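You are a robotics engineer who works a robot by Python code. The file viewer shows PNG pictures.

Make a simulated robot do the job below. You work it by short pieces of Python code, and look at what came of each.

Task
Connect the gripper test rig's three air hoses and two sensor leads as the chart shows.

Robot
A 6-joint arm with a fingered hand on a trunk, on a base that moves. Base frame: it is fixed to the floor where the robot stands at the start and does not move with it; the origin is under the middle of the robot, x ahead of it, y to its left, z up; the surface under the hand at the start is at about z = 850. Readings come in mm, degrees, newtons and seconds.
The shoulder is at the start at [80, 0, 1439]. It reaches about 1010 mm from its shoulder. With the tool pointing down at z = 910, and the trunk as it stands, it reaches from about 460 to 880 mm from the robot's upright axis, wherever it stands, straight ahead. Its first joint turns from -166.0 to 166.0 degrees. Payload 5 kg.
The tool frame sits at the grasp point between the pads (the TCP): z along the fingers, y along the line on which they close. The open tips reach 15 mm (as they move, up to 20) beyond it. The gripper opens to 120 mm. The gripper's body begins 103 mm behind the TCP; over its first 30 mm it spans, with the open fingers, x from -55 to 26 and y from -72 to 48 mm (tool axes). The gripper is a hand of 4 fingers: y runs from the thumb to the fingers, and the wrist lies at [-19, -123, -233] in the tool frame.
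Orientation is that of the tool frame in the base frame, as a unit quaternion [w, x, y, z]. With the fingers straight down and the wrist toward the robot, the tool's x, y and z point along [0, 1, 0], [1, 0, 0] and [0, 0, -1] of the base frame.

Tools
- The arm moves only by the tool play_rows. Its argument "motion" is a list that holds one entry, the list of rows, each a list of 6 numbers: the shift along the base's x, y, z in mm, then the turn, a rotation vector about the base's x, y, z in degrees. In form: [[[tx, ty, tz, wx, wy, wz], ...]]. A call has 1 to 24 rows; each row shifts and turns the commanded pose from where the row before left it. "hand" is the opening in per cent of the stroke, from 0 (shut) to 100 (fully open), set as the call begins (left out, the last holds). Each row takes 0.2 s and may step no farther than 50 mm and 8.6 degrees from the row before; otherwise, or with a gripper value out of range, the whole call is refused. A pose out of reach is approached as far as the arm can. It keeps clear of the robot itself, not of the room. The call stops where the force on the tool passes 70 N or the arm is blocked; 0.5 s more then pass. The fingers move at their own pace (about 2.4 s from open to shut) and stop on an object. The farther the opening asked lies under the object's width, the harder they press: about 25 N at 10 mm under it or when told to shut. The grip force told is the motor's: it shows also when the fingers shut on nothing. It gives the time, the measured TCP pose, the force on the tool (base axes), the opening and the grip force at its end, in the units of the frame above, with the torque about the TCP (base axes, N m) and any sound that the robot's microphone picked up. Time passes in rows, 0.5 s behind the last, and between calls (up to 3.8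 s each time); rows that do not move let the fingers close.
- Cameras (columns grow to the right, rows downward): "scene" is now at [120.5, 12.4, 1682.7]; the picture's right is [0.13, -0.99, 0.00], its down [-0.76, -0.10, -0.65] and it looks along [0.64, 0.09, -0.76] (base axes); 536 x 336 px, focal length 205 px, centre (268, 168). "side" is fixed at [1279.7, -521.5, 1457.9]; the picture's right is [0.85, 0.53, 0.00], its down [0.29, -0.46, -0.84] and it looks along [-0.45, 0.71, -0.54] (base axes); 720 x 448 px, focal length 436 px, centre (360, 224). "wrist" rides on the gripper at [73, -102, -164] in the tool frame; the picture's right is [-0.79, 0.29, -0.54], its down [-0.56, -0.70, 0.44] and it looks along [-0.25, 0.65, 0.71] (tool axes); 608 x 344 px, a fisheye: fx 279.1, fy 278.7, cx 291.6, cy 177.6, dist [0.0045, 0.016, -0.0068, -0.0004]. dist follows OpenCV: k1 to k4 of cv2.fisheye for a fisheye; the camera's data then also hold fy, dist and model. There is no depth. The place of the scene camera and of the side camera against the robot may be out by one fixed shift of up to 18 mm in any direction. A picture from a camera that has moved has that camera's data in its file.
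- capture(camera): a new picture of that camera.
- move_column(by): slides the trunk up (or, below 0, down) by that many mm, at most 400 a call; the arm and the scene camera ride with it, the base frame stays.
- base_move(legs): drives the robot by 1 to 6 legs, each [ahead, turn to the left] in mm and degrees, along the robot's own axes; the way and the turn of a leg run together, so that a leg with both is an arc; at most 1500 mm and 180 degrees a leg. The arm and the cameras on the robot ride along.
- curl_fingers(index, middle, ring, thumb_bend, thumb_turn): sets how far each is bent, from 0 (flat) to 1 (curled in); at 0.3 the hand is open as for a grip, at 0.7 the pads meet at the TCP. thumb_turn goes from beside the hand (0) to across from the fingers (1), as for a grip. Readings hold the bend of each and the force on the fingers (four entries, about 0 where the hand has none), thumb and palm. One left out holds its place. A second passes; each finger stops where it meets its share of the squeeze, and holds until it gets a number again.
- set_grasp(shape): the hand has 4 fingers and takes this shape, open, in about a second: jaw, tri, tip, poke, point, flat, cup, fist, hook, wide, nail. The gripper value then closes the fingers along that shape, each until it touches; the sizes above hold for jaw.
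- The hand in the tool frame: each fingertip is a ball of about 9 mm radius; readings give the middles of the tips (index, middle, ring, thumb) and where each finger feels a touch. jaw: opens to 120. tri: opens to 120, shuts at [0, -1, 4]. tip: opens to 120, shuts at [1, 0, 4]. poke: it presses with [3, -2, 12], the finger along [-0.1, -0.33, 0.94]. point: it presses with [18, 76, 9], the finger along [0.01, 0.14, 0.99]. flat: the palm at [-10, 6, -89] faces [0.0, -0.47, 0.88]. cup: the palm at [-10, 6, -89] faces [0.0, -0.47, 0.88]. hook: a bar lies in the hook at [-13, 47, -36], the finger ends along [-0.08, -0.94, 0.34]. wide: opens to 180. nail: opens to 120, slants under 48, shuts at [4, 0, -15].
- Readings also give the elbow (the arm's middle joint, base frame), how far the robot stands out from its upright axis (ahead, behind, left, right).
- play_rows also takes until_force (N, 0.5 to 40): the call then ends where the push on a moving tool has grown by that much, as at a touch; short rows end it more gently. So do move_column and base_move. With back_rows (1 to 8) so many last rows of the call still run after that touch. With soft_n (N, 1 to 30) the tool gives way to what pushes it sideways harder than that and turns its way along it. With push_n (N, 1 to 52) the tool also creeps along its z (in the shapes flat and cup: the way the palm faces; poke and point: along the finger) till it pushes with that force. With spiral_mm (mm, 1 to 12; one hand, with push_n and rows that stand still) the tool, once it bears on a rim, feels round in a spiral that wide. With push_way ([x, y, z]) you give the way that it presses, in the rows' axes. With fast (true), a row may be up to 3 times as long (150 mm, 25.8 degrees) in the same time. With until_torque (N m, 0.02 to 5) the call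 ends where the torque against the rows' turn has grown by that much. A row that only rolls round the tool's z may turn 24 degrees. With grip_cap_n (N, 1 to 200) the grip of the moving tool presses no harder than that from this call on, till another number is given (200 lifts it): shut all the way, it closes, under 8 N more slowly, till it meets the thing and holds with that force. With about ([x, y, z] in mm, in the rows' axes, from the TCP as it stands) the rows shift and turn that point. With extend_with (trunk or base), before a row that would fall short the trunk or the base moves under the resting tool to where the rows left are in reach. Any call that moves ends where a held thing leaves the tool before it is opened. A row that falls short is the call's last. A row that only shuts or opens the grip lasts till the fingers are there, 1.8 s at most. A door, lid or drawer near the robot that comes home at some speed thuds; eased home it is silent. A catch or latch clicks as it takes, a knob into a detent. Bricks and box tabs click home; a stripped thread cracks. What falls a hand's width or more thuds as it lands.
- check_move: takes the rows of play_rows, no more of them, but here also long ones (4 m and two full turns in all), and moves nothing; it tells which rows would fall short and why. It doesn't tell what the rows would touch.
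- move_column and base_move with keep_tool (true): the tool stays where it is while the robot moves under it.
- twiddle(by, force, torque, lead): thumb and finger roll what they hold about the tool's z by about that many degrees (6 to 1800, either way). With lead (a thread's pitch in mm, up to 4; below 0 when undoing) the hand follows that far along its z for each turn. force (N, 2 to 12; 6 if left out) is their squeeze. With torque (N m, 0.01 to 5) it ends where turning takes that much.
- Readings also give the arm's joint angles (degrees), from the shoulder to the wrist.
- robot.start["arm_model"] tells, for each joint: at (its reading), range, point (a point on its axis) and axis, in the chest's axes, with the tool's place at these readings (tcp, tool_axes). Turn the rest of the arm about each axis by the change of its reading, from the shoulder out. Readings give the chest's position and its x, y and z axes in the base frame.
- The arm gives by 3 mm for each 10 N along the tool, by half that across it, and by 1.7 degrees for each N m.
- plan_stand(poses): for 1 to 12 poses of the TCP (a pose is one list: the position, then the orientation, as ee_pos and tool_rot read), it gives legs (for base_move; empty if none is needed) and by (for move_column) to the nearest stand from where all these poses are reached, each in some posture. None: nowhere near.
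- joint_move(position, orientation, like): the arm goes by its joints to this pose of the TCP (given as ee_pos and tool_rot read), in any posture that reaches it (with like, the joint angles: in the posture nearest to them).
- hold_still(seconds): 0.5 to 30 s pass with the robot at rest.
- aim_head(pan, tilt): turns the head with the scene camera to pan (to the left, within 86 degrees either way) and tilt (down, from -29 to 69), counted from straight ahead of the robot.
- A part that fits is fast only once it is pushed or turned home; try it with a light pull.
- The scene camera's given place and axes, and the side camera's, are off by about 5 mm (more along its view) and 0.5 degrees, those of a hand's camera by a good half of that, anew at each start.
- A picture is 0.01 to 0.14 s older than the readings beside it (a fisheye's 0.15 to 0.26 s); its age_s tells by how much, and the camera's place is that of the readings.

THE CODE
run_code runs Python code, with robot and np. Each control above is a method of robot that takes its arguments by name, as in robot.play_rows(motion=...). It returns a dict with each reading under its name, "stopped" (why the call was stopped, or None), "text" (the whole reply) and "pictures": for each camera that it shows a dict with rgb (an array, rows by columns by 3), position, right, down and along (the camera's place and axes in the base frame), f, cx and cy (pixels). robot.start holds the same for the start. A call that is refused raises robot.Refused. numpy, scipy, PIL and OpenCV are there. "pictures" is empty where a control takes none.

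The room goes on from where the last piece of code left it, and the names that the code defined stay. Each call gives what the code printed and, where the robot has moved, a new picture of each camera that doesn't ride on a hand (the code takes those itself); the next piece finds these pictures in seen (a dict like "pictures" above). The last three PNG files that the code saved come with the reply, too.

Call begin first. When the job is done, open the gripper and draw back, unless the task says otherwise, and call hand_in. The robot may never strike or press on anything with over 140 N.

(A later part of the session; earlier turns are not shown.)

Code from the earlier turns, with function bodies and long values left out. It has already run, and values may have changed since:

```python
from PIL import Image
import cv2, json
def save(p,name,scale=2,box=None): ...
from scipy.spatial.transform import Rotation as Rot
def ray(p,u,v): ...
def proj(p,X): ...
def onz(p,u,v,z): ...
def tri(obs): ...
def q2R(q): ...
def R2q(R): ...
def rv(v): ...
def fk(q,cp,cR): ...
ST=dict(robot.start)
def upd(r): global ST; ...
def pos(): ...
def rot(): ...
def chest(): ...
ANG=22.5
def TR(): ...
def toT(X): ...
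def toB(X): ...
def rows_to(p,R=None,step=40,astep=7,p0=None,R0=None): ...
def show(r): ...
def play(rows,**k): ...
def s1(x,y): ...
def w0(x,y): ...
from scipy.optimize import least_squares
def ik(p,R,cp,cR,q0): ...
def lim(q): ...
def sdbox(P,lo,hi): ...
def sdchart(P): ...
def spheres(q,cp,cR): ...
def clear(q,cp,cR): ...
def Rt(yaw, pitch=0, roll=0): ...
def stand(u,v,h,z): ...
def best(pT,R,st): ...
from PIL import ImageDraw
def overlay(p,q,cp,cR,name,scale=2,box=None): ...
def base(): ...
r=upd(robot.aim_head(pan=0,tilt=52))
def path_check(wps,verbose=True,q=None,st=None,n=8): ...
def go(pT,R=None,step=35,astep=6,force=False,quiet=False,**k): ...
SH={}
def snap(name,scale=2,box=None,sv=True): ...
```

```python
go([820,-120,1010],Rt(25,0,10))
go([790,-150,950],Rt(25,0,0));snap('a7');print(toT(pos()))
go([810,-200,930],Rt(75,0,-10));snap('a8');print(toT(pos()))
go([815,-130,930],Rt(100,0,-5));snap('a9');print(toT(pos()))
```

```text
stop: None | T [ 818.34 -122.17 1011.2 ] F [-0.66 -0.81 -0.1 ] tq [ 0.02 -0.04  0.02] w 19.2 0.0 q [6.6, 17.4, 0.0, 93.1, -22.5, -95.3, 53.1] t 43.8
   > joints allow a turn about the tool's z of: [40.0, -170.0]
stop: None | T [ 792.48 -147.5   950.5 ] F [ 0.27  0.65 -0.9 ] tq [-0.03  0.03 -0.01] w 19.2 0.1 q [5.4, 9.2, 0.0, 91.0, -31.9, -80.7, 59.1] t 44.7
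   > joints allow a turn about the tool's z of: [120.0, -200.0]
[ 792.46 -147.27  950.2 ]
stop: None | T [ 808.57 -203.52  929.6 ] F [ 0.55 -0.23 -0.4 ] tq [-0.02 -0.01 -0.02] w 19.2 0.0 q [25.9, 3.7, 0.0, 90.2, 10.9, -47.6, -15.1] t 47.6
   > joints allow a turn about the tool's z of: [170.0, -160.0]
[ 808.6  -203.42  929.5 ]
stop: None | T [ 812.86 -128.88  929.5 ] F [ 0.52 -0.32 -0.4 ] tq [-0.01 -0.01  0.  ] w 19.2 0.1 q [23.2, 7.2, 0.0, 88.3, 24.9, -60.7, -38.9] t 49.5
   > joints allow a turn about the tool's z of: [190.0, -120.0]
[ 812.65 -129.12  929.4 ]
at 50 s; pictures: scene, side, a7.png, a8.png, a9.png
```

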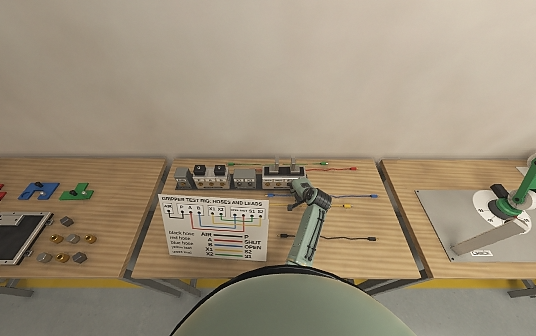

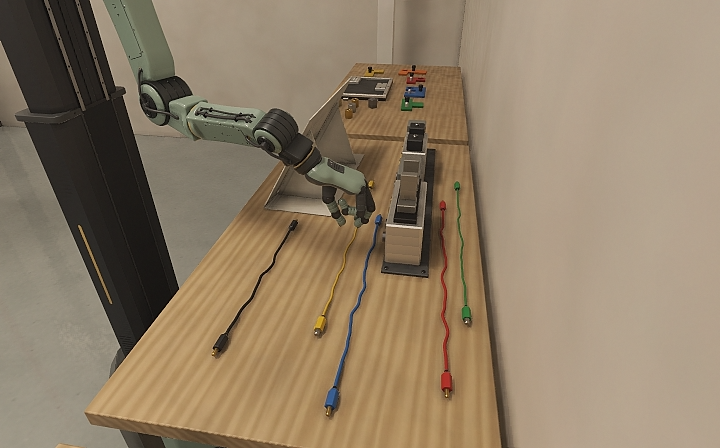

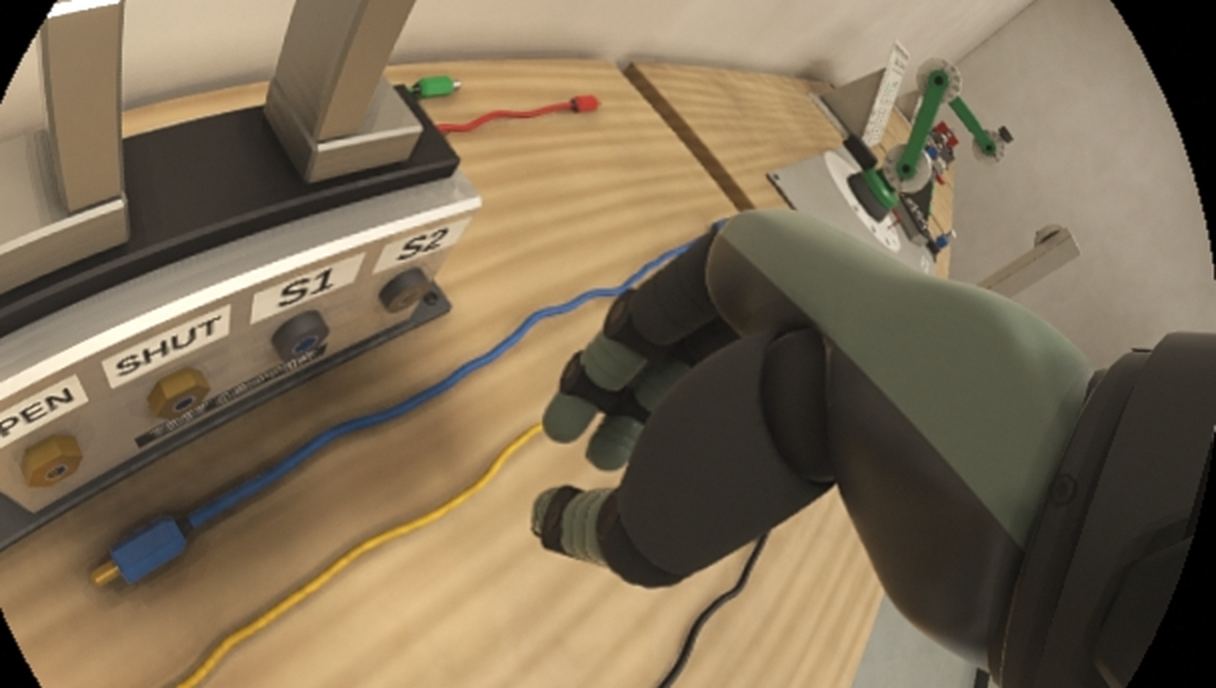

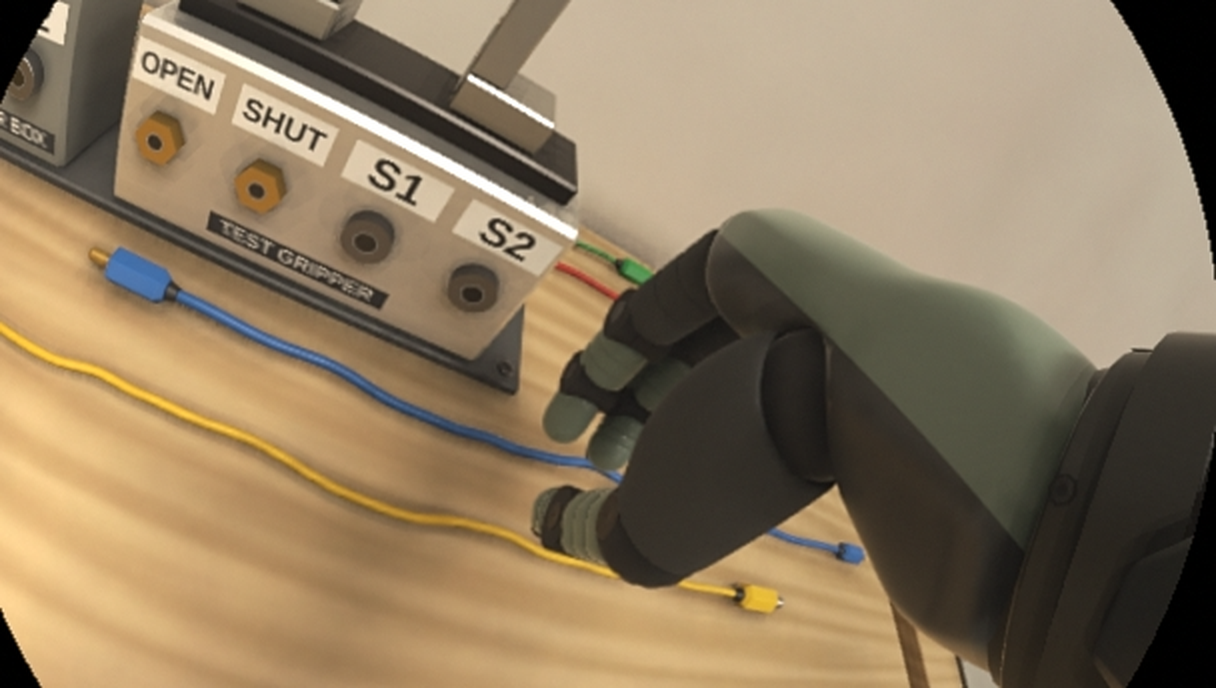

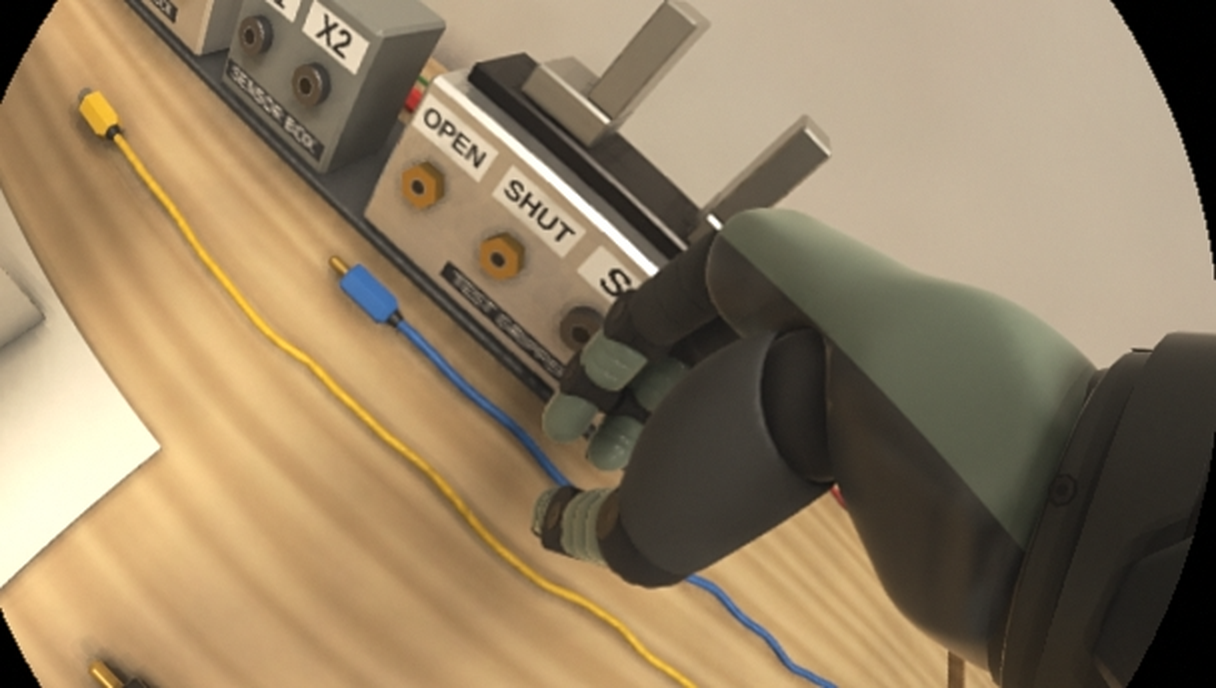

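```python
OBS={'a1':dict(OPEN=(176,351),SHUT=(264,378),S1=(352,403),S2=(438,428),X2=(44,302),bR=(477,451),cR=(131,641)),
'a2':dict(sol2=(69,171),X1=(202,389),X2=(294,416),B=(67,342),OPEN=(442,456),SHUT=(525,475)),
'a3':dict(sol1=(196,249),sol2=(379,311),AIR=(40,350),P=(166,395),A=(252,421),B=(339,446),X1=(468,477),cL=(28,595),bL=(13,345)),
'a4':dict(sol1=(420,255),sol2=(605,294),bL=(154,367),cL=(237,621),cR=(760,620),AIR=(213,375),P=(368,396),A=(457,407)),
'a5':dict(sol1=(303,282),sol2=(496,197),bL=(121,547)),
'a6':dict(sol2=(130,353)),
'a7':dict(OPEN=(57,470),SHUT=(184,403),S1=(308,344),S2=(409,297),bR=(430,299)),
'a8':dict(OPEN=(155,142),SHUT=(256,190),S1=(366,242),S2=(473,293),bR=(504,369),X2=(16,80)),
'a9':dict(X1=(250,37),X2=(306,88),OPEN=(418,187),SHUT=(498,259),S1=(579,332),cR=(160,447))}
for k,p in SH.items():
    Rc=np.array([p['right'],p['down'],p['along']]).T
    print(k,p['tR'].T@(p['position']-p['tp']),(p['tR'].T@Rc).T.round(3).tolist())
CAL=np.zeros(6)
def cal(p,c=None,d=None):
    c=CAL if c is None else c
    Rc=np.array([p['right'],p['down'],p['along']]).T
    q=dict(p);q['position']=p['position']+p['tR']@c[:3]
    Rc=p['tR']@rv(c[3:6])@p['tR'].T@Rc
    if d is not None: q['position']=q['position']+d[:3];Rc=rv(d[3:6])@Rc
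    q['right'],q['down'],q['along']=Rc.T;return q
def BA(OBS,sp=0.5,sa=0.1):
    names=sorted({n for o in OBS.values() for n in o});views=list(OBS)
    X0=[tri([(SH[v],o[n][0]/2-.5,o[n][1]/2-.5) for v,o in OBS.items() if n in o])[0] for n in names]
    def res(x,raw=False):
        c=x[:6];D=x[6:6+6*len(views)].reshape(-1,6);X=x[6+6*len(views):].reshape(-1,3);out=[]
        for i,v in enumerate(views):
            p=cal(SH[v],c,D[i]);ns=list(OBS[v])
            out.append((np.atleast_2d(proj(p,X[[names.index(n) for n in ns]]))-(np.array([OBS[v][n] for n in ns])/2-.5)).ravel()/0.4)
        if raw: return out
        return np.concatenate(out+[c[:3]/3,c[3:]/.35,(D[:,:3]/sp).ravel(),(D[:,3:]/sa).ravel()])
    s=least_squares(res,np.r_[np.zeros(6+6*len(views)),np.ravel(X0)],loss='soft_l1')
    cov=np.linalg.inv(s.jac.T@s.jac);sd=np.sqrt(np.diag(cov))
    print('cal',s.x[:6],'sd',sd[:6],'cost',s.cost)
    for v,o,d in zip(views,res(s.x,True),s.x[6:6+6*len(views)].reshape(-1,6)): print(v,'rms px',(np.sqrt((o**2).mean())*.4).round(2),'d',d)
    X=s.x[6+6*len(views):].reshape(-1,3)
    for n,x,e in zip(names,X,sd[6+6*len(views):].reshape(-1,3)): print(n,toT(x),e)
    return s.x[:6],{n:toT(x) for n,x in zip(names,X)}
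c,PTS=BA(OBS)
```

```text
a1 [  74.83  -99.89 -163.24] [[-0.789, 0.288, -0.543], [-0.559, -0.703, 0.439], [-0.255, 0.65, 0.716]]
a2 [  74.94 -100.81 -162.8 ] [[-0.789, 0.287, -0.543], [-0.56, -0.7, 0.443], [-0.253, 0.654, 0.713]]
a3 [  73.65 -101.17 -163.6 ] [[-0.79, 0.288, -0.541], [-0.559, -0.701, 0.443], [-0.252, 0.652, 0.715]]
a4 [  75.13 -100.67 -165.55] [[-0.79, 0.287, -0.541], [-0.558, -0.701, 0.443], [-0.252, 0.652, 0.715]]
a5 [  73.53 -102.52 -163.39] [[-0.791, 0.287, -0.54], [-0.558, -0.699, 0.446], [-0.25, 0.655, 0.714]]
a6 [  74.38 -101.7  -164.46] [[-0.791, 0.286, -0.541], [-0.557, -0.703, 0.443], [-0.254, 0.652, 0.715]]
a7 [  75.21 -100.31 -164.19] [[-0.788, 0.287, -0.545], [-0.56, -0.701, 0.441], [-0.255, 0.653, 0.713]]
a8 [  75.08 -102.25 -163.64] [[-0.789, 0.286, -0.543], [-0.559, -0.7, 0.444], [-0.253, 0.654, 0.713]]
a9 [  73.38  -99.32 -163.58] [[-0.789, 0.29, -0.541], [-0.561, -0.699, 0.443], [-0.25, 0.653, 0.715]]
cal [ 0.27 -2.86 -0.23 -0.09 -0.02 -0.08] sd [0.98 1.1  2.55 0.2  0.16 0.13] cost 22.62525886585412
a1 rms px 0.53 d [ 0.08 -0.18 -0.07 -0.08 -0.01  0.04]
a2 rms px 0.2 d [-0.13 -0.16  0.19 -0.02  0.03 -0.04]
a3 rms px 0.15 d [ 0.04  0.24 -0.06  0.01 -0.03  0.04]
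a4 rms px 0.18 d [-0.05  0.03  0.01  0.1   0.01  0.02]
a5 rms px 0.12 d [ 0.04 -0.05 -0.13 -0.02  0.   -0.01]
a6 rms px 0.06 d [ 0.1  -0.15 -0.   -0.02 -0.01 -0.01]
a7 rms px 0.28 d [-0.18  0.37  0.06  0.03  0.02  0.01]
a8 rms px 0.26 d [ 0.31  0.   -0.21  0.    0.01 -0.11]
a9 rms px 0.37 d [-0.18 -0.03  0.22  0.02 -0.    0.03]
A [897.94 297.39 904.14] [1.23 1.01 3.88]
AIR [896.4  443.03 907.73] [1.16 1.64 4.24]
B [896.64 241.53 908.97] [1.02 1.08 3.17]
OPEN [897.56   9.3  907.78] [0.77 0.92 2.73]
P [896.38 352.84 908.1 ] [1.13 1.1  3.84]
S1 [ 896.46 -101.3   909.36] [1.17 0.9  2.91]
S2 [ 897.41 -156.78  908.2 ] [1.13 0.88 2.74]
SHUT [897.26 -46.   908.12] [0.81 0.84 2.7 ]
X1 [897.12 155.09 907.93] [0.84 0.97 2.83]
X2 [898.22 100.62 906.26] [0.87 1.1  2.8 ]
bL [911.88 492.89 854.75] [1.18 1.94 4.74]
bR [ 911.7  -203.4   855.25] [1.65 1.08 3.14]
cL [760.75 424.24 847.09] [1.4  1.35 4.84]
cR [735.66   2.42 851.63] [0.86 0.97 3.12]
sol1 [940.03 347.18 996.43] [0.99 0.95 3.11]
sol2 [939.97 246.52 996.85] [0.82 0.88 2.78]
at 50 s; pictures: none, as the robot has not moved
```

```python
CAL=c.copy()
def ortho(p,cu,cv,z,half=60,s=6,grid=10,axis='z',hv=None):
    # top view: up = +u, left = +v
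    hv=half if hv is None else hv
    n=int(2*half*s);m=int(2*hv*s)
    a=cu+half-(np.arange(n)+.5)/s;b=cv+hv-(np.arange(m)+.5)/s
    A,B=np.meshgrid(a,b,indexing='ij')
    if axis=='z': X=np.stack([A,B,np.full_like(A,z)],-1)
    else: X=np.stack([np.full_like(A,z),B,A],-1)
    X=X.reshape(-1,3)@TR().T
    uv=proj(cal(p) if 'tR' in p else p,X).reshape(n,m,2).astype(np.float32)
    im=Image.fromarray(cv2.remap(p['rgb'],uv[...,0],uv[...,1],cv2.INTER_CUBIC));d=ImageDraw.Draw(im,'RGBA')
    if grid:
        for g in np.arange(np.ceil((cu-half)/grid)*grid,cu+half,grid):
            y=(cu+half-g)*s;d.line([0,y,m,y],fill=(255,255,255,60));d.text((2,y-10),'%d'%g,fill=(255,255,255,255))
        for g in np.arange(np.ceil((cv-hv)/grid)*grid,cv+hv,grid):
            x=(cv+hv-g)*s;d.line([x,0,x,n],fill=(255,255,255,60));d.text((x+2,n-12),'%d'%g,fill=(255,255,255,255))
    return im
def tile(ims,name,cols=None):
    cols=cols or len(ims);w=max(i.width for i in ims);h=max(i.height for i in ims);rows=-(-len(ims)//cols)
    o=Image.new('RGB',(w*cols,h*rows))
    for k,i in enumerate(ims): o.paste(i,((k%cols)*w,(k//cols)*h))
    o.save(name)
tile([ortho(SH[k],871,-12,858,25,8,hv=40) for k in ('a7','a8','a9','a1')]+[ortho(SH[k],822,180,858,25,8,hv=40) for k in ('a6','a2')],'t.png',2)
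tile([ortho(SH['a8'],908,-75,897,30,8,axis='u',hv=105),ortho(SH['a3'],908,390,897,30,8,axis='u',hv=105)],'t2.png',1)
```

```text
at 50 s; pictures: t.png, t2.png
```

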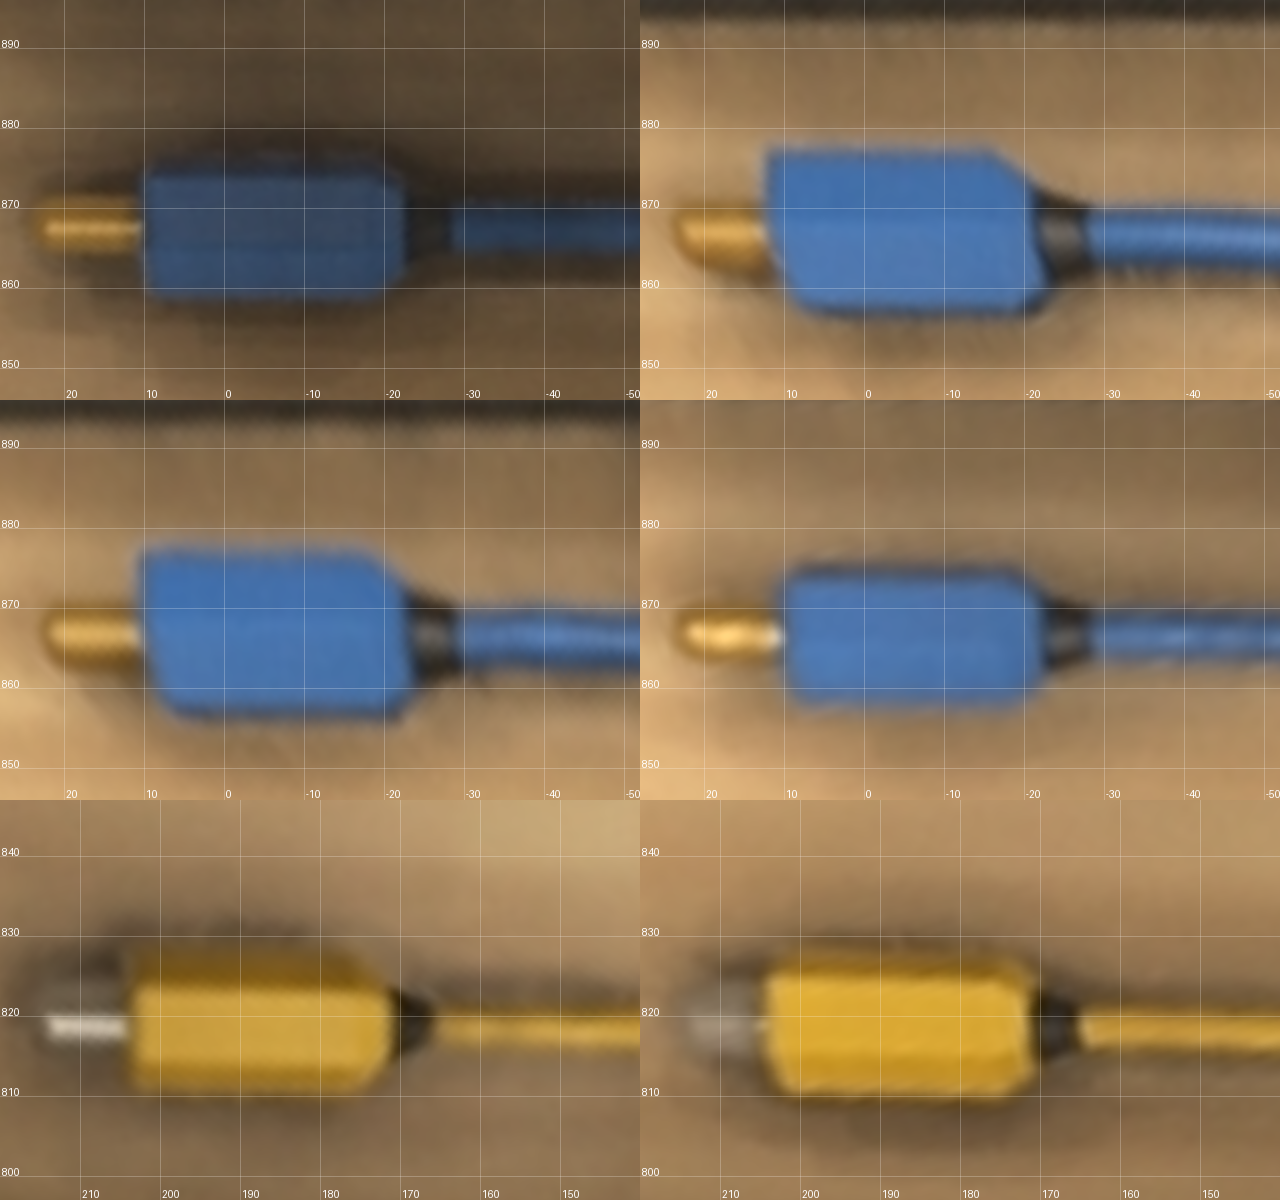

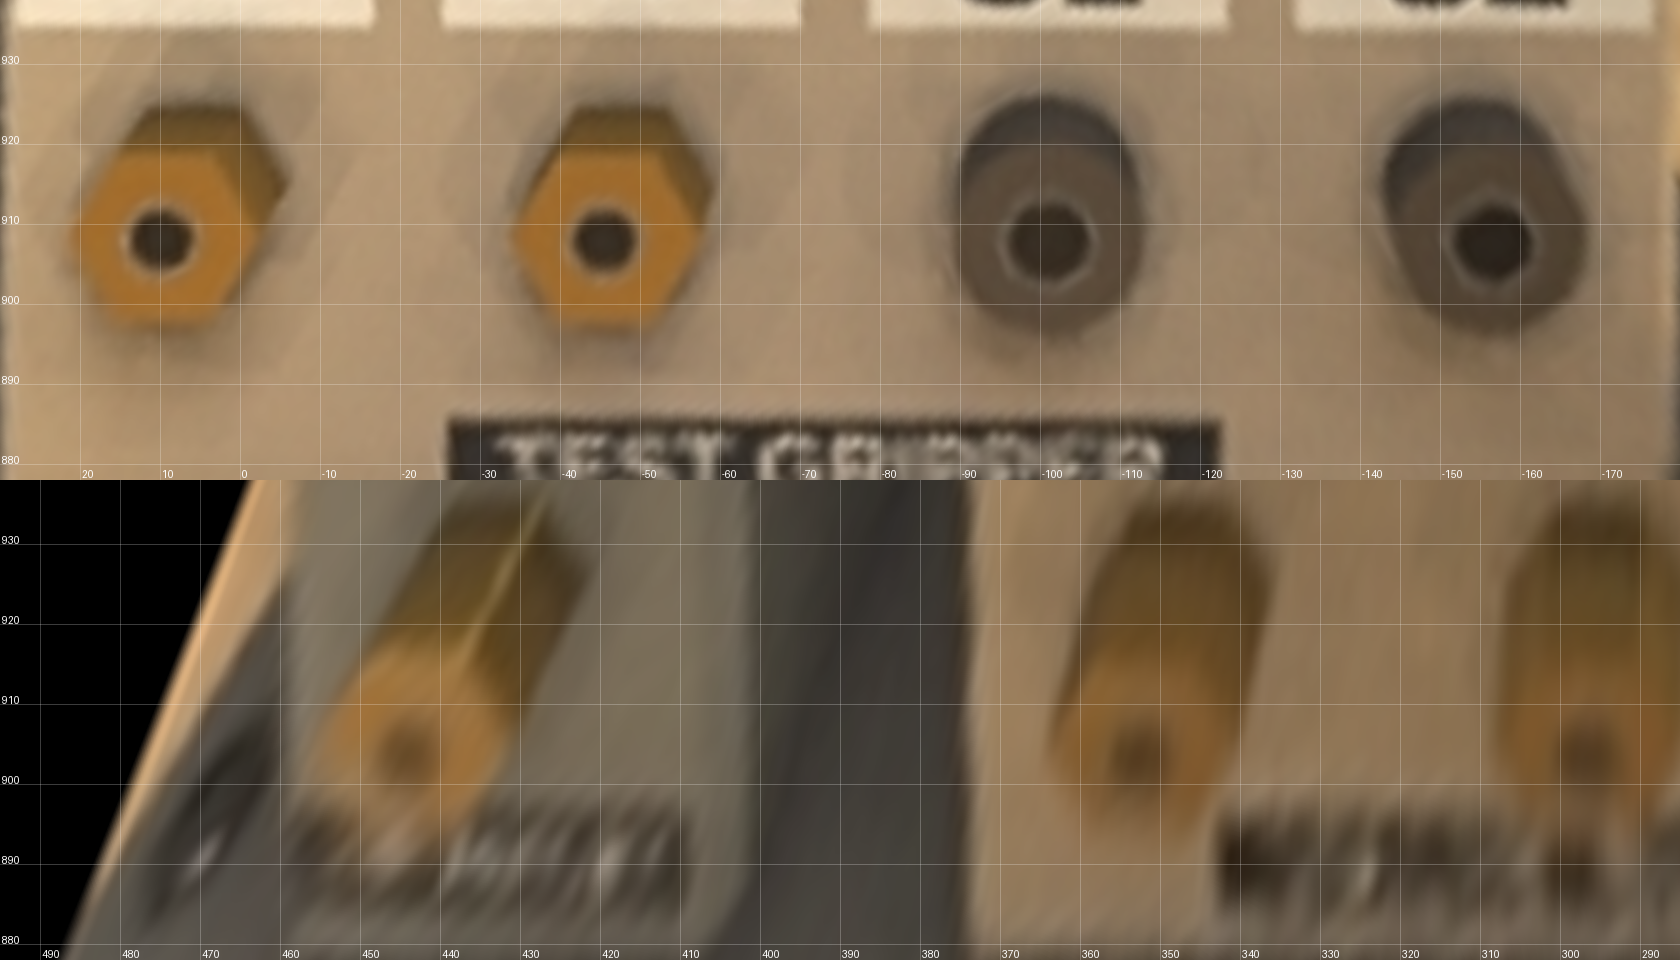

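```python
MP=np.mean([p['tR'].T@(p['position']-p['tp']) for p in SH.values()],0)
MR=Rot.from_matrix([p['tR'].T@np.array([p['right'],p['down'],p['along']]).T for p in SH.values()]).mean().as_matrix()
print(MP)
def campose(p):
    R=Rot.from_matrix(np.array([p['right'],p['down'],p['along']]).T@MR.T).as_matrix()
    return p['position']-R@MP,R
def tp():
    return campose(robot.capture(camera='wrist')['pictures']['wrist'])
def ypr(R):
    M=TR().T@R@np.diag([1,-1,-1.]); a=Rot.from_matrix(M).as_euler('ZXY',degrees=True); return np.array([a[0],a[2],a[1]])
def snap(name,scale=2,box=None,sv=True):
    r=upd(robot.hold_still(seconds=0.5))
    p=robot.capture(camera='wrist')['pictures']['wrist'];p['tp'],p['tR']=campose(p);SH[name]=p
    if sv: save(p,name+'.png',scale,box)
    print(name,'T',toT(p['tp']),'ypr',ypr(p['tR']))
    return p
def go(pT,R=None,step=35,astep=6,force=False,quiet=False,**k):
    p0,R0=tp()
    R=R0 if R is None else R
    if not path_check([(np.array(pT,float),R)],verbose=False) and not force:
        path_check([(np.array(pT,float),R)]);raise Exception('path not clear')
    rows=rows_to(toB(pT),R,step,astep,p0,R0)
    while rows:
        r=play(rows[:24],**k);rows=rows[24:]
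        if r['stopped']: show(r);raise Exception('stopped')
    if not quiet: show(r)
    return r
print(path_check([([760,-130,930],Rt(90)),([658,-90,920],Rt(90)),([658,-77,864],Rt(90))]))
go([760,-130,930],Rt(90),hand=30)
go([658,-95,920],Rt(90));p=snap('k1')
tile([ortho(p,658,-80,858,40,8,hv=60)],'t.png')
```

```text
[  74.46 -100.96 -163.83]
  wp [ 760 -130  930] q [22, 1, 0, 98, 15, -65, -25] lim 48.9 err 0.0 {'chart': (27, 'cam'), 'wall': (278, 'palm'), 'table': (141, 'palm'), 'rig': (68, 'palm'), 'next': (534, 'wrist')}
  wp [658 -90 920] q [23, -15, 0, 111, 15, -63, -26] lim 35.7 err 0.0 {'chart': (27, 'cam'), 'wall': (278, 'palm'), 'table': (131, 'palm'), 'rig': (68, 'palm'), 'next': (534, 'wrist')}
  wp [658 -77 864] q [20, -15, 0, 102, 15, -53, -26] lim 35.7 err 0.0 {'chart': (27, 'cam'), 'wall': (278, 'palm'), 'table': (75, 'palm'), 'rig': (68, 'palm'), 'next': (534, 'wrist')}
True
stop: None | T [ 758.77 -129.85  930.3 ] F [ 0.02 -0.22  0.1 ] tq [-0.   -0.06 -0.02] w 37.5 0.0 q [22.4, 0.7, 0.0, 98.1, 14.8, -64.7, -24.5] t 50.8
   > joints allow a turn about the tool's z of: [140.0, -150.0]
stop: None | T [658.2  -95.12 919.3 ] F [ 0.89  0.06 -1.  ] tq [ 0.01 -0.   -0.02] w 37.8 0.1 q [23.9, -14.2, 0.0, 110.9, 15.9, -63.2, -26.7] t 52.2
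   > joints allow a turn about the tool's z of: [120.0, -100.0]
k1 T [658.79 -97.17 920.36] ypr [89.85 -0.12  0.2 ]
at 53 s; pictures: scene, side, k1.png, t.png
```

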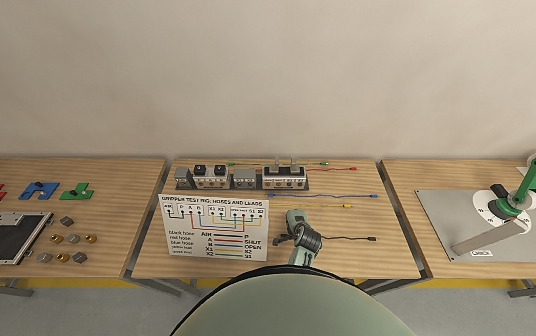

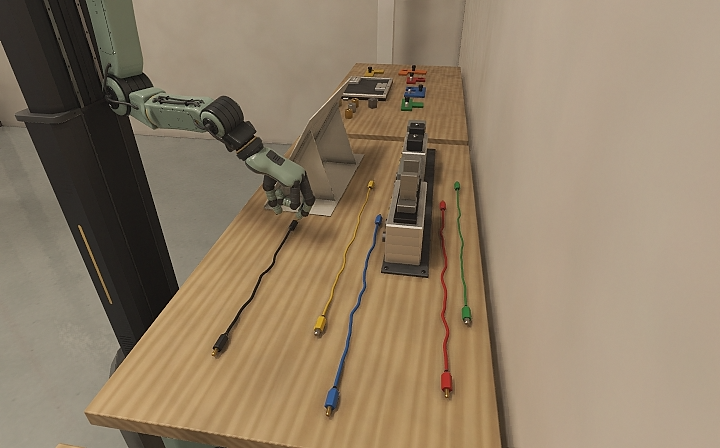

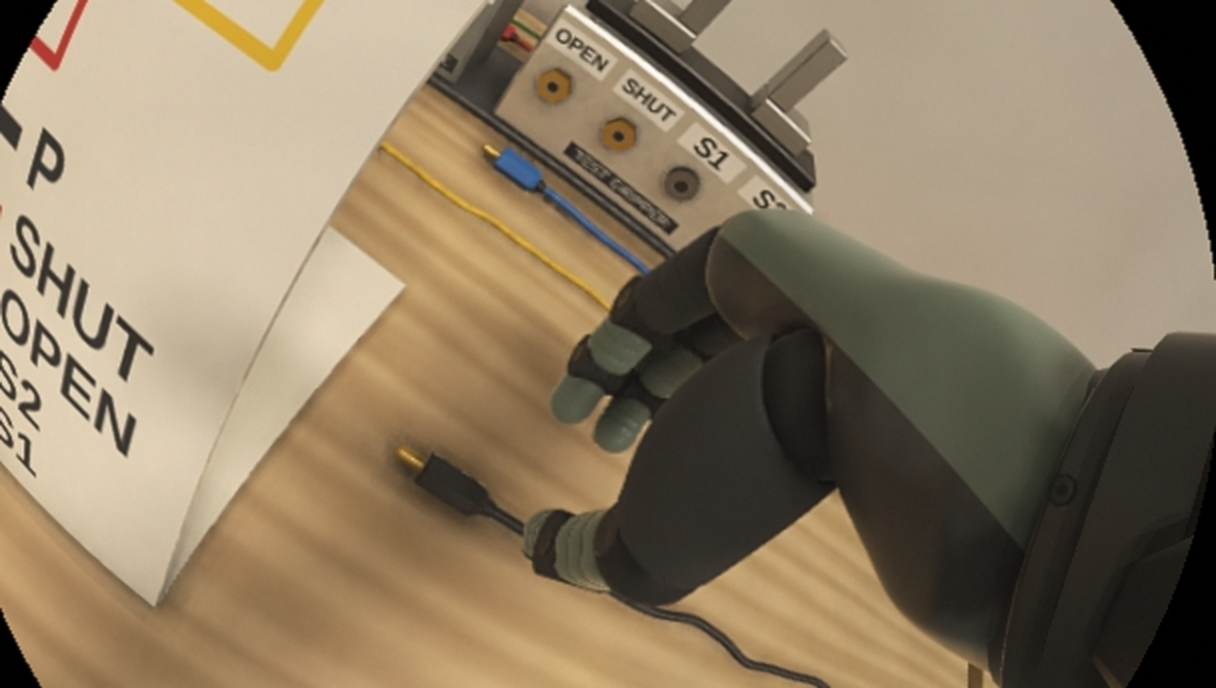

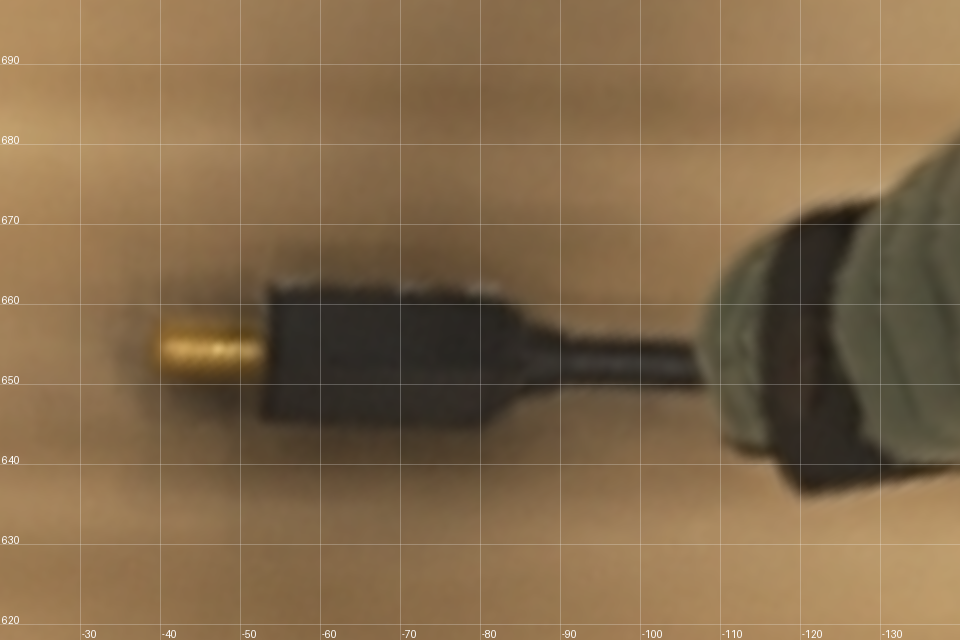

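```python
def dT(d,n=1,w=(0,0,0)):
    return [list(np.r_[toB(np.array(d,float)/n),toB(np.array(w,float)/n)])]*n
go([653.6,-71,878],Rt(88.4),step=20)
p=snap('k2',sv=False)
e=toT(toB([653.6,-71,878])-p['tp']);print('err',e)
r=play(dT([e[0],e[1],0])+dT([0,0,-20],10),until_force=3);show(r);print(r['fingertips'],r['finger forces'])
p=snap('k3',3,(150,120,450,344))
```

```text
stop: None | T [654.34 -67.33 878.2 ] F [0.21 0.24 0.2 ] tq [0.   0.01 0.01] w 37.8 0.0 q [18.3, -16.2, 0.0, 105.4, 12.3, -53.9, -21.1] t 53.6
   > joints allow a turn about the tool's z of: [0.0, -120.0]
k2 T [653.06 -69.99 875.86] ypr [88.56  0.14 -0.12]
err [ 0.54 -1.01  2.14]
stop: stopped in row 9: the force on the tool changed by as much as was asked; the commanded pose now lies on the row's line, as far along as the tool got | T [654.46 -69.65 865.3 ] F [ 0.87 -0.25 -0.5 ] tq [ 0.01 -0.04  0.03] w 35.7 5.0 q [18.4, -15.7, 0.0, 102.8, 12.8, -52.0, -21.9] t 56.5
   > joints allow a turn about the tool's z of: [140.0, -140.0]
   > stopped in row 9: the force on the tool changed by as much as was asked; the commanded pose now lies on the row's line, as far along as the tool got
[[10.2, 25.0, 4.6], [-10.3, 23.7, 3.9], [-32.2, -7.6, -70.3], [-0.5, -24.0, 1.9]] [0.1, 0.1, 0.1, 0.0, 0.0, 0.0]
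k3 T [655.02 -69.81 864.66] ypr [88.52  0.17 -0.1 ]
at 57 s; pictures: scene, side, k3.png
```

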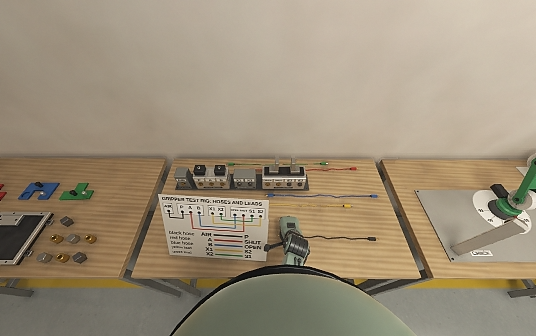

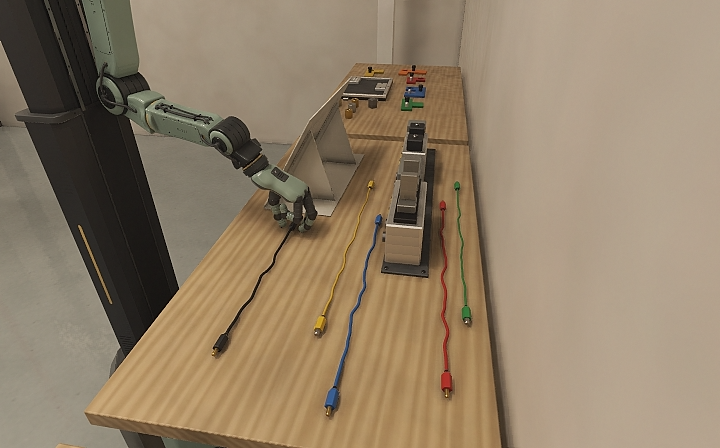

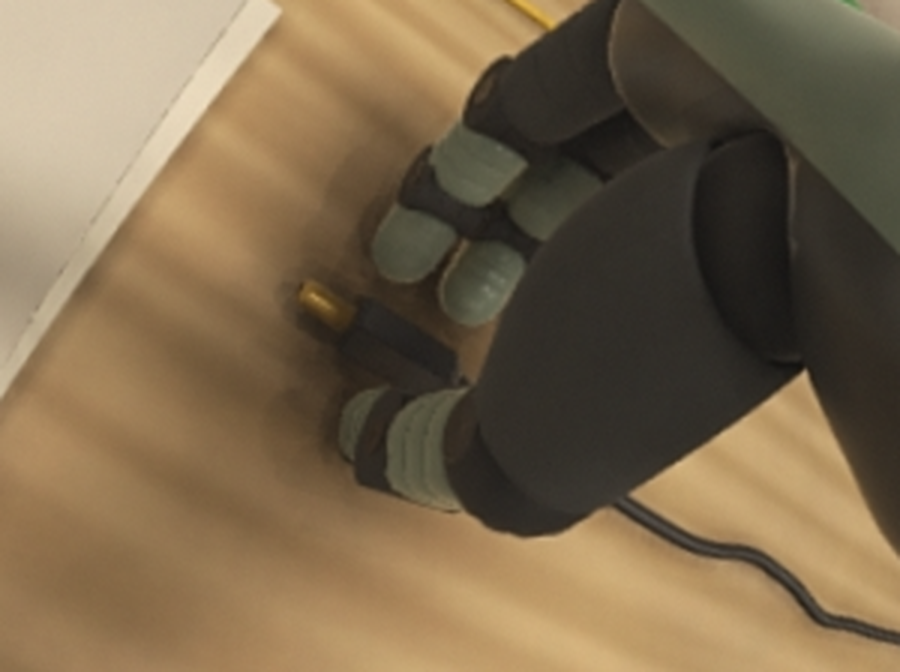

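```python
def fing(r): print('   tips',r['fingertips'],'ff',r['finger forces'],'bend',r['bend'])
r=play(dT([-0.8,-1,-0.8])+[[0]*6]*2);show(r)
r=play([[0]*6]*8,hand=0);show(r);fing(r)
p1=snap('k4',sv=False)
r=play(dT([0,0,40],6));show(r);fing(r)
p2=snap('k5',sv=False)
def crop(p,box=(200,150,350,290),s=5):
    im=Image.fromarray(p['rgb']).crop(box);return im.resize((im.width*s,im.height*s),Image.LANCZOS)
tile([crop(p1),crop(p2)],'t.png')
```

```text
stop: None | T [654.48 -69.88 864.9 ] F [-1.08 -0.53  1.8 ] tq [0.02 0.09 0.02] w 37.1 0.0 q [18.5, -15.7, 0.0, 102.9, 12.9, -52.1, -21.9] t 57.8
   > mean force: [-0.22, -0.25, 2.92]
   > touch: [[15.5, 27.5, 15.3], -, -, [4.5, -32.1, 15.0]]
   > joints allow a turn about the tool's z of: [140.0, -140.0]
stop: None | T [654.11 -69.72 864.7 ] F [-1.94  0.8   4.5 ] tq [0.02 0.1  0.02] w 9.3 4.9 q [18.4, -15.7, 0.0, 103.0, 12.8, -52.2, -21.8] t 59.6
   > mean force: [-1.36, -0.39, 4.28]
   > touch: [[11.5, 5.4, 8.5], [-10.3, 4.9, 8.3], -, [0.8, -16.2, 10.1]]
   > joints allow a turn about the tool's z of: [140.0, -140.0]
   tips [[11.1, 11.8, 4.6], [-11.1, 11.5, 5.2], [-31.3, -7.6, -68.0], [0.4, -20.2, 4.1]] ff [2.3, 3.5, 0.1, 0.0, 8.6, 0.0] bend [0.68, 0.68, 0.97, 0.65, 1.0]
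k4 T [654.28 -69.04 866.04] ypr [88.57  0.15  0.01]
stop: stopped in row 6: the held thing left the tool; the commanded pose is now the measured one | T [655.08 -69.48 892.2 ] F [-0.5  0.1  0.4] tq [-0.01  0.    0.  ] w 0.0 8.2 q [18.6, -16.2, 0.0, 107.9, 12.2, -56.5, -20.9] t 61.7
   > joints allow a turn about the tool's z of: [0.0, -110.0]
   > stopped in row 6: the held thing left the tool; the commanded pose is now the measured one
   tips [[11.2, 6.2, 3.8], [-11.8, 6.2, 3.5], [-31.7, -8.1, -65.9], [0.0, -9.8, 2.3]] ff [0.1, 0.0, 0.0, 0.0, 0.1, 0.1] bend [0.7, 0.71, 0.95, 0.7, 1.0]
k5 T [654.95 -70.51 892.56] ypr [88.57  0.14 -0.06]
at 62 s; pictures: scene, side, t.png
```

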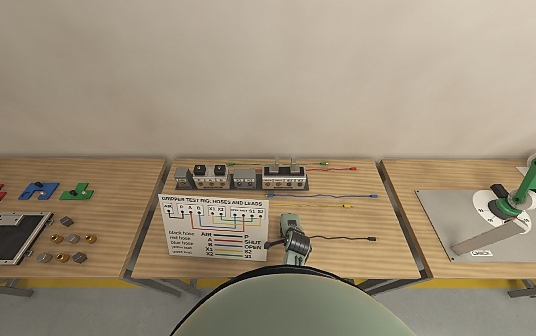

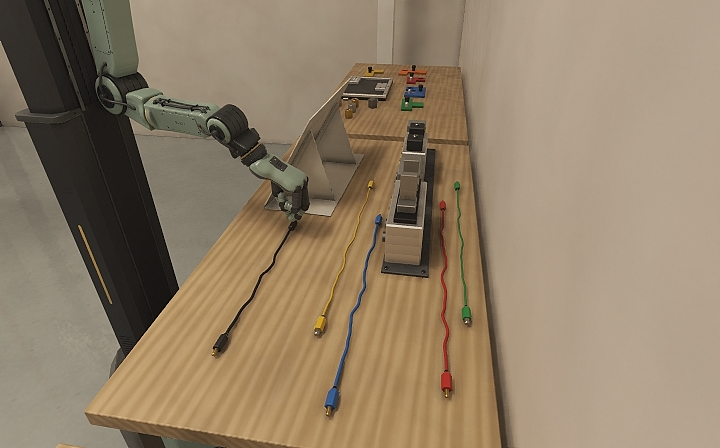

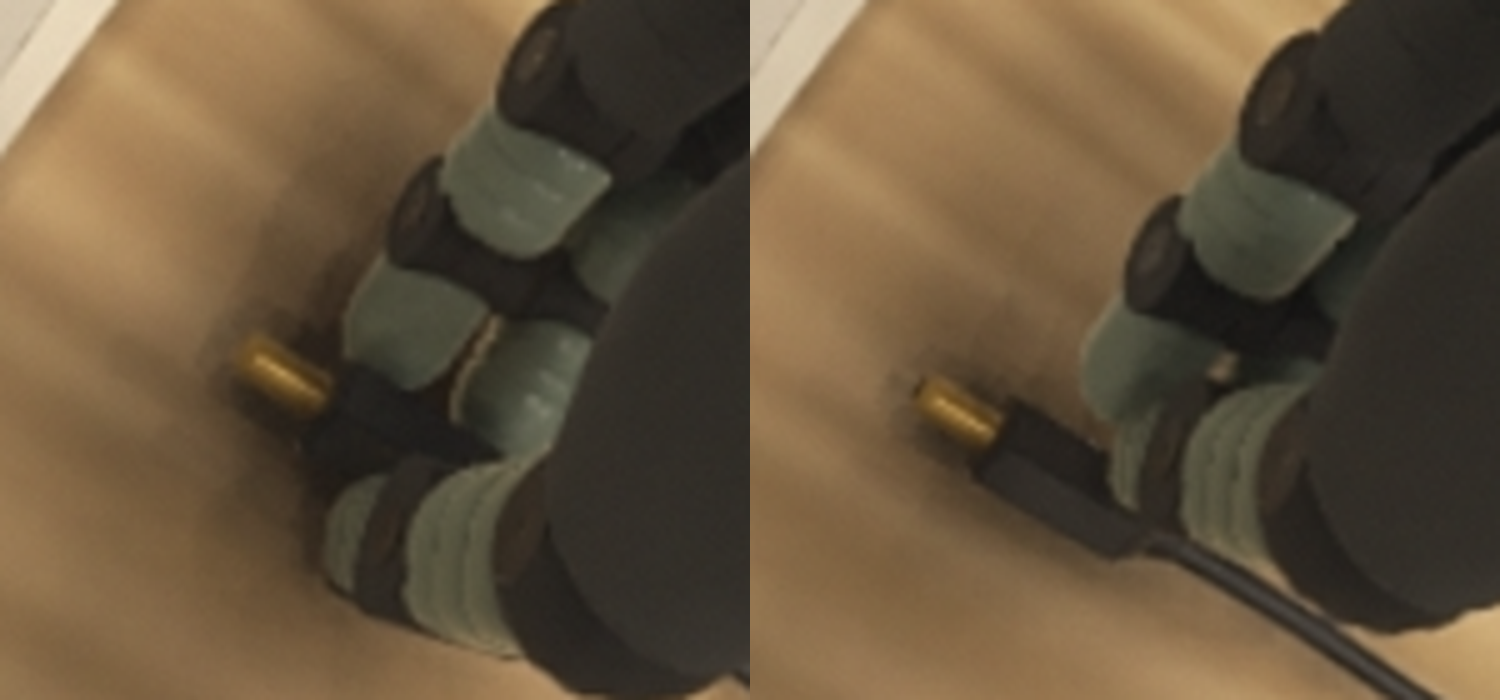

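```python
go([655,-90,915],Rt(88.5),quiet=True)
r=upd(robot.set_grasp(shape='nail'))
r=play([[0]*6]*8,hand=24);show(r);fing(r)
p=snap('k6',sv=False)
tile([ortho(p,658,-70,858,40,8,hv=50),crop(p,(180,150,340,310),4)],'t.png')
def sideview(box,s=5,name='sd.png'):
    save(robot.capture(camera='side')['pictures']['side'],name,s,box)
sideview((220,140,340,240),8)
```

```text
stop: None | T [654.08 -90.17 914.6 ] F [-0.18 -0.68 -0.5 ] tq [-0.    0.02 -0.01] w 28.2 0.0 q [22.6, -15.4, 0.0, 111.0, 14.3, -61.1, -24.3] t 67.3
   > mean force: [-0.04, 0.03, 0.1]
   > joints allow a turn about the tool's z of: [10.0, -100.0]
   tips [[3.9, 24.4, -13.8], [-12.8, -3.9, -55.1], [-33.6, -8.4, -65.0], [3.3, -24.0, -16.3]] ff [0.0, 0.1, 0.0, 0.0, 0.1, 0.1] bend [0.71, 0.93, 0.95, 0.48, 1.0]
k6 T [654.82 -91.43 914.21] ypr [88.54  0.17 -0.01]
at 68 s; pictures: scene, side, t.png, sd.png
```

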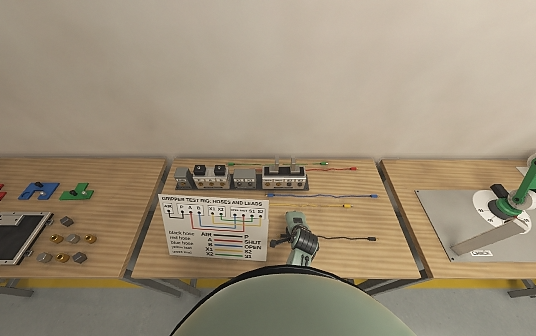

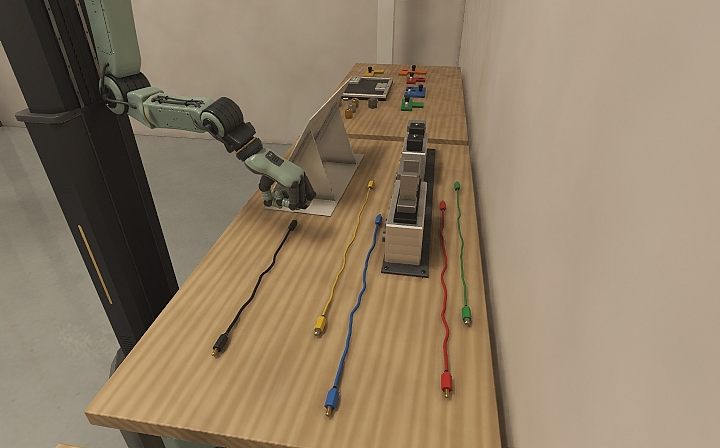

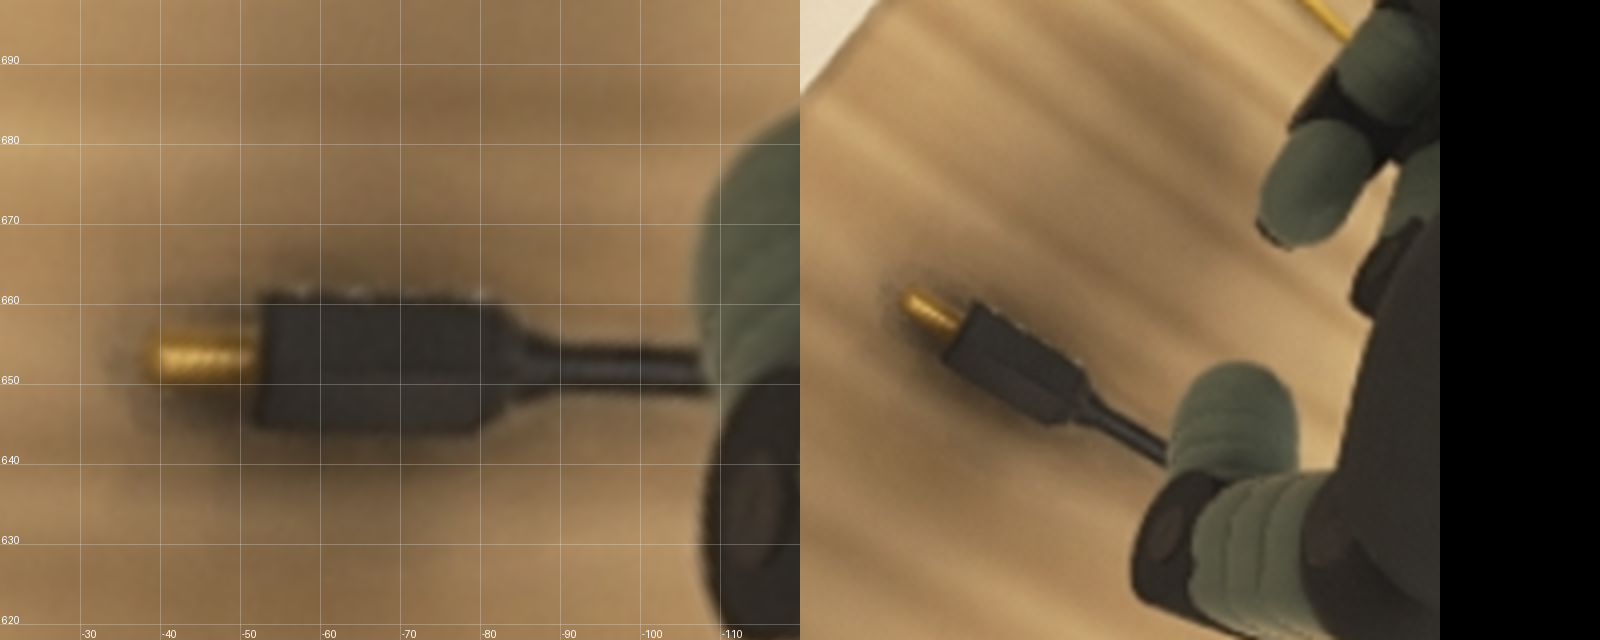

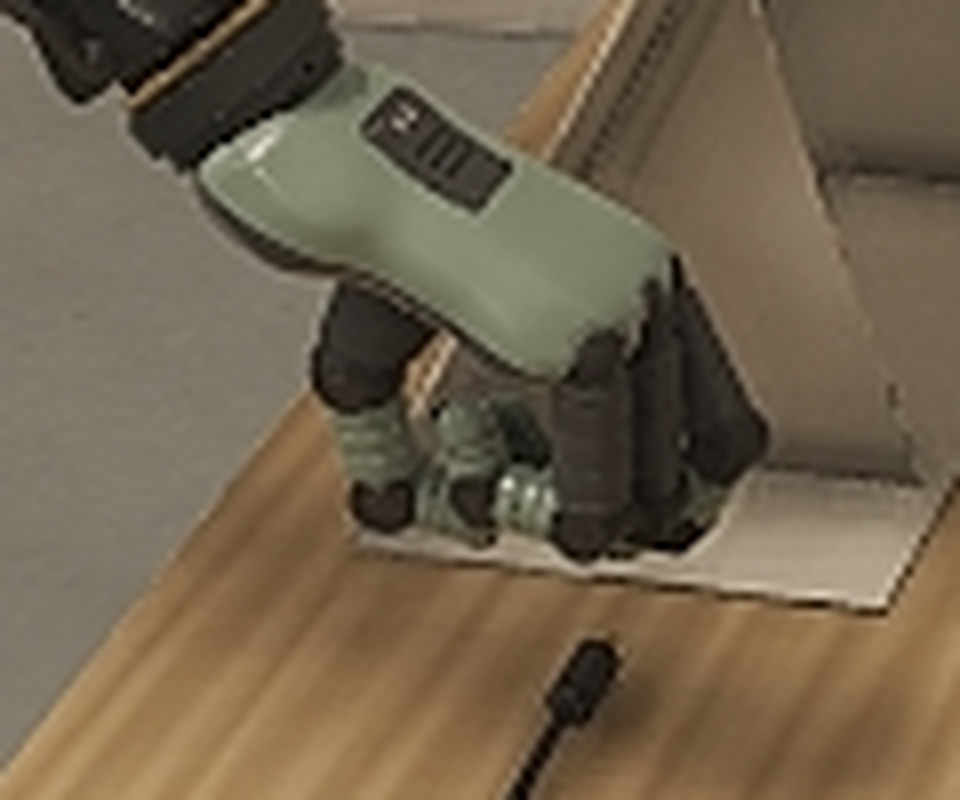

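```python
def avgpose(n=2):
    p,R=tp();return (p+pos())/2,R
go([652.7,-72.8,858],Rt(88.4),step=20,quiet=True)
p=snap('k7',sv=False)
e=np.array([652.7,-72.8,858])-toT((p['tp']+pos())/2);print('err',e)
r=play(dT([e[0],e[1],0])+dT([0,0,-20],10),until_force=3);show(r);fing(r)
p0=snap('k8',sv=False)
r=play([[0]*6]*8,hand=0,grip_cap_n=10,push_n=3);show(r);fing(r)
p1=snap('k9',sv=False)
tile([crop(p0,(200,160,350,300)),crop(p1,(200,160,350,300))],'t.png')
```

```text
k7 T [652.96 -72.07 858.14] ypr [88.64  0.1  -0.08]
err [-0.44  0.1  -0.27]
stop: stopped in row 11: the force on the tool changed by as much as was asked; the commanded pose now lies on the row's line, as far along as the tool got | T [652.85 -70.93 845.1 ] F [-0.74  0.31  2.7 ] tq [ 0.03 -0.06  0.03] w 28.8 0.1 q [18.9, -15.3, 0.0, 99.0, 13.9, -48.6, -23.5] t 72.1
   > touch: [[8.1, 18.2, -5.4], -, -, -]
   > joints allow a turn about the tool's z of: [170.0, -160.0]
   > stopped in row 11: the force on the tool changed by as much as was asked; the commanded pose now lies on the row's line, as far along as the tool got
   tips [[3.9, 23.5, -14.6], [-12.8, -3.9, -55.1], [-33.6, -8.4, -65.0], [2.9, -25.7, -16.1]] ff [1.9, 0.0, 0.0, 0.0, 0.0, 0.1] bend [0.71, 0.93, 0.95, 0.48, 1.0]
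k8 T [651.47 -71.   843.52] ypr [88.65  0.16 -0.14]
stop: None | T [652.09 -70.94 845.2 ] F [-0.37  0.15  3.4 ] tq [ 0.    0.   -0.02] w 12.4 10.3 q [18.9, -15.3, 0.0, 98.9, 13.9, -48.5, -23.6] t 75.8
   > mean force: [-0.9, 0.04, 3.49]
   > touch: [[5.6, 7.3, -14.2], -, -, [3.2, -10.7, -13.6]]
   > joints allow a turn about the tool's z of: [170.0, -160.0]
   tips [[5.0, 13.0, -14.9], [-12.2, -2.9, -70.1], [-32.8, -4.7, -77.6], [3.1, -18.1, -16.4]] ff [8.1, 0.0, 0.0, 0.0, 8.6, 0.1] bend [0.74, 1.0, 1.0, 0.48, 1.0]
k9 T [651.78 -71.85 843.09] ypr [88.5   0.22  0.04]
at 76 s; pictures: scene, side, t.png
```

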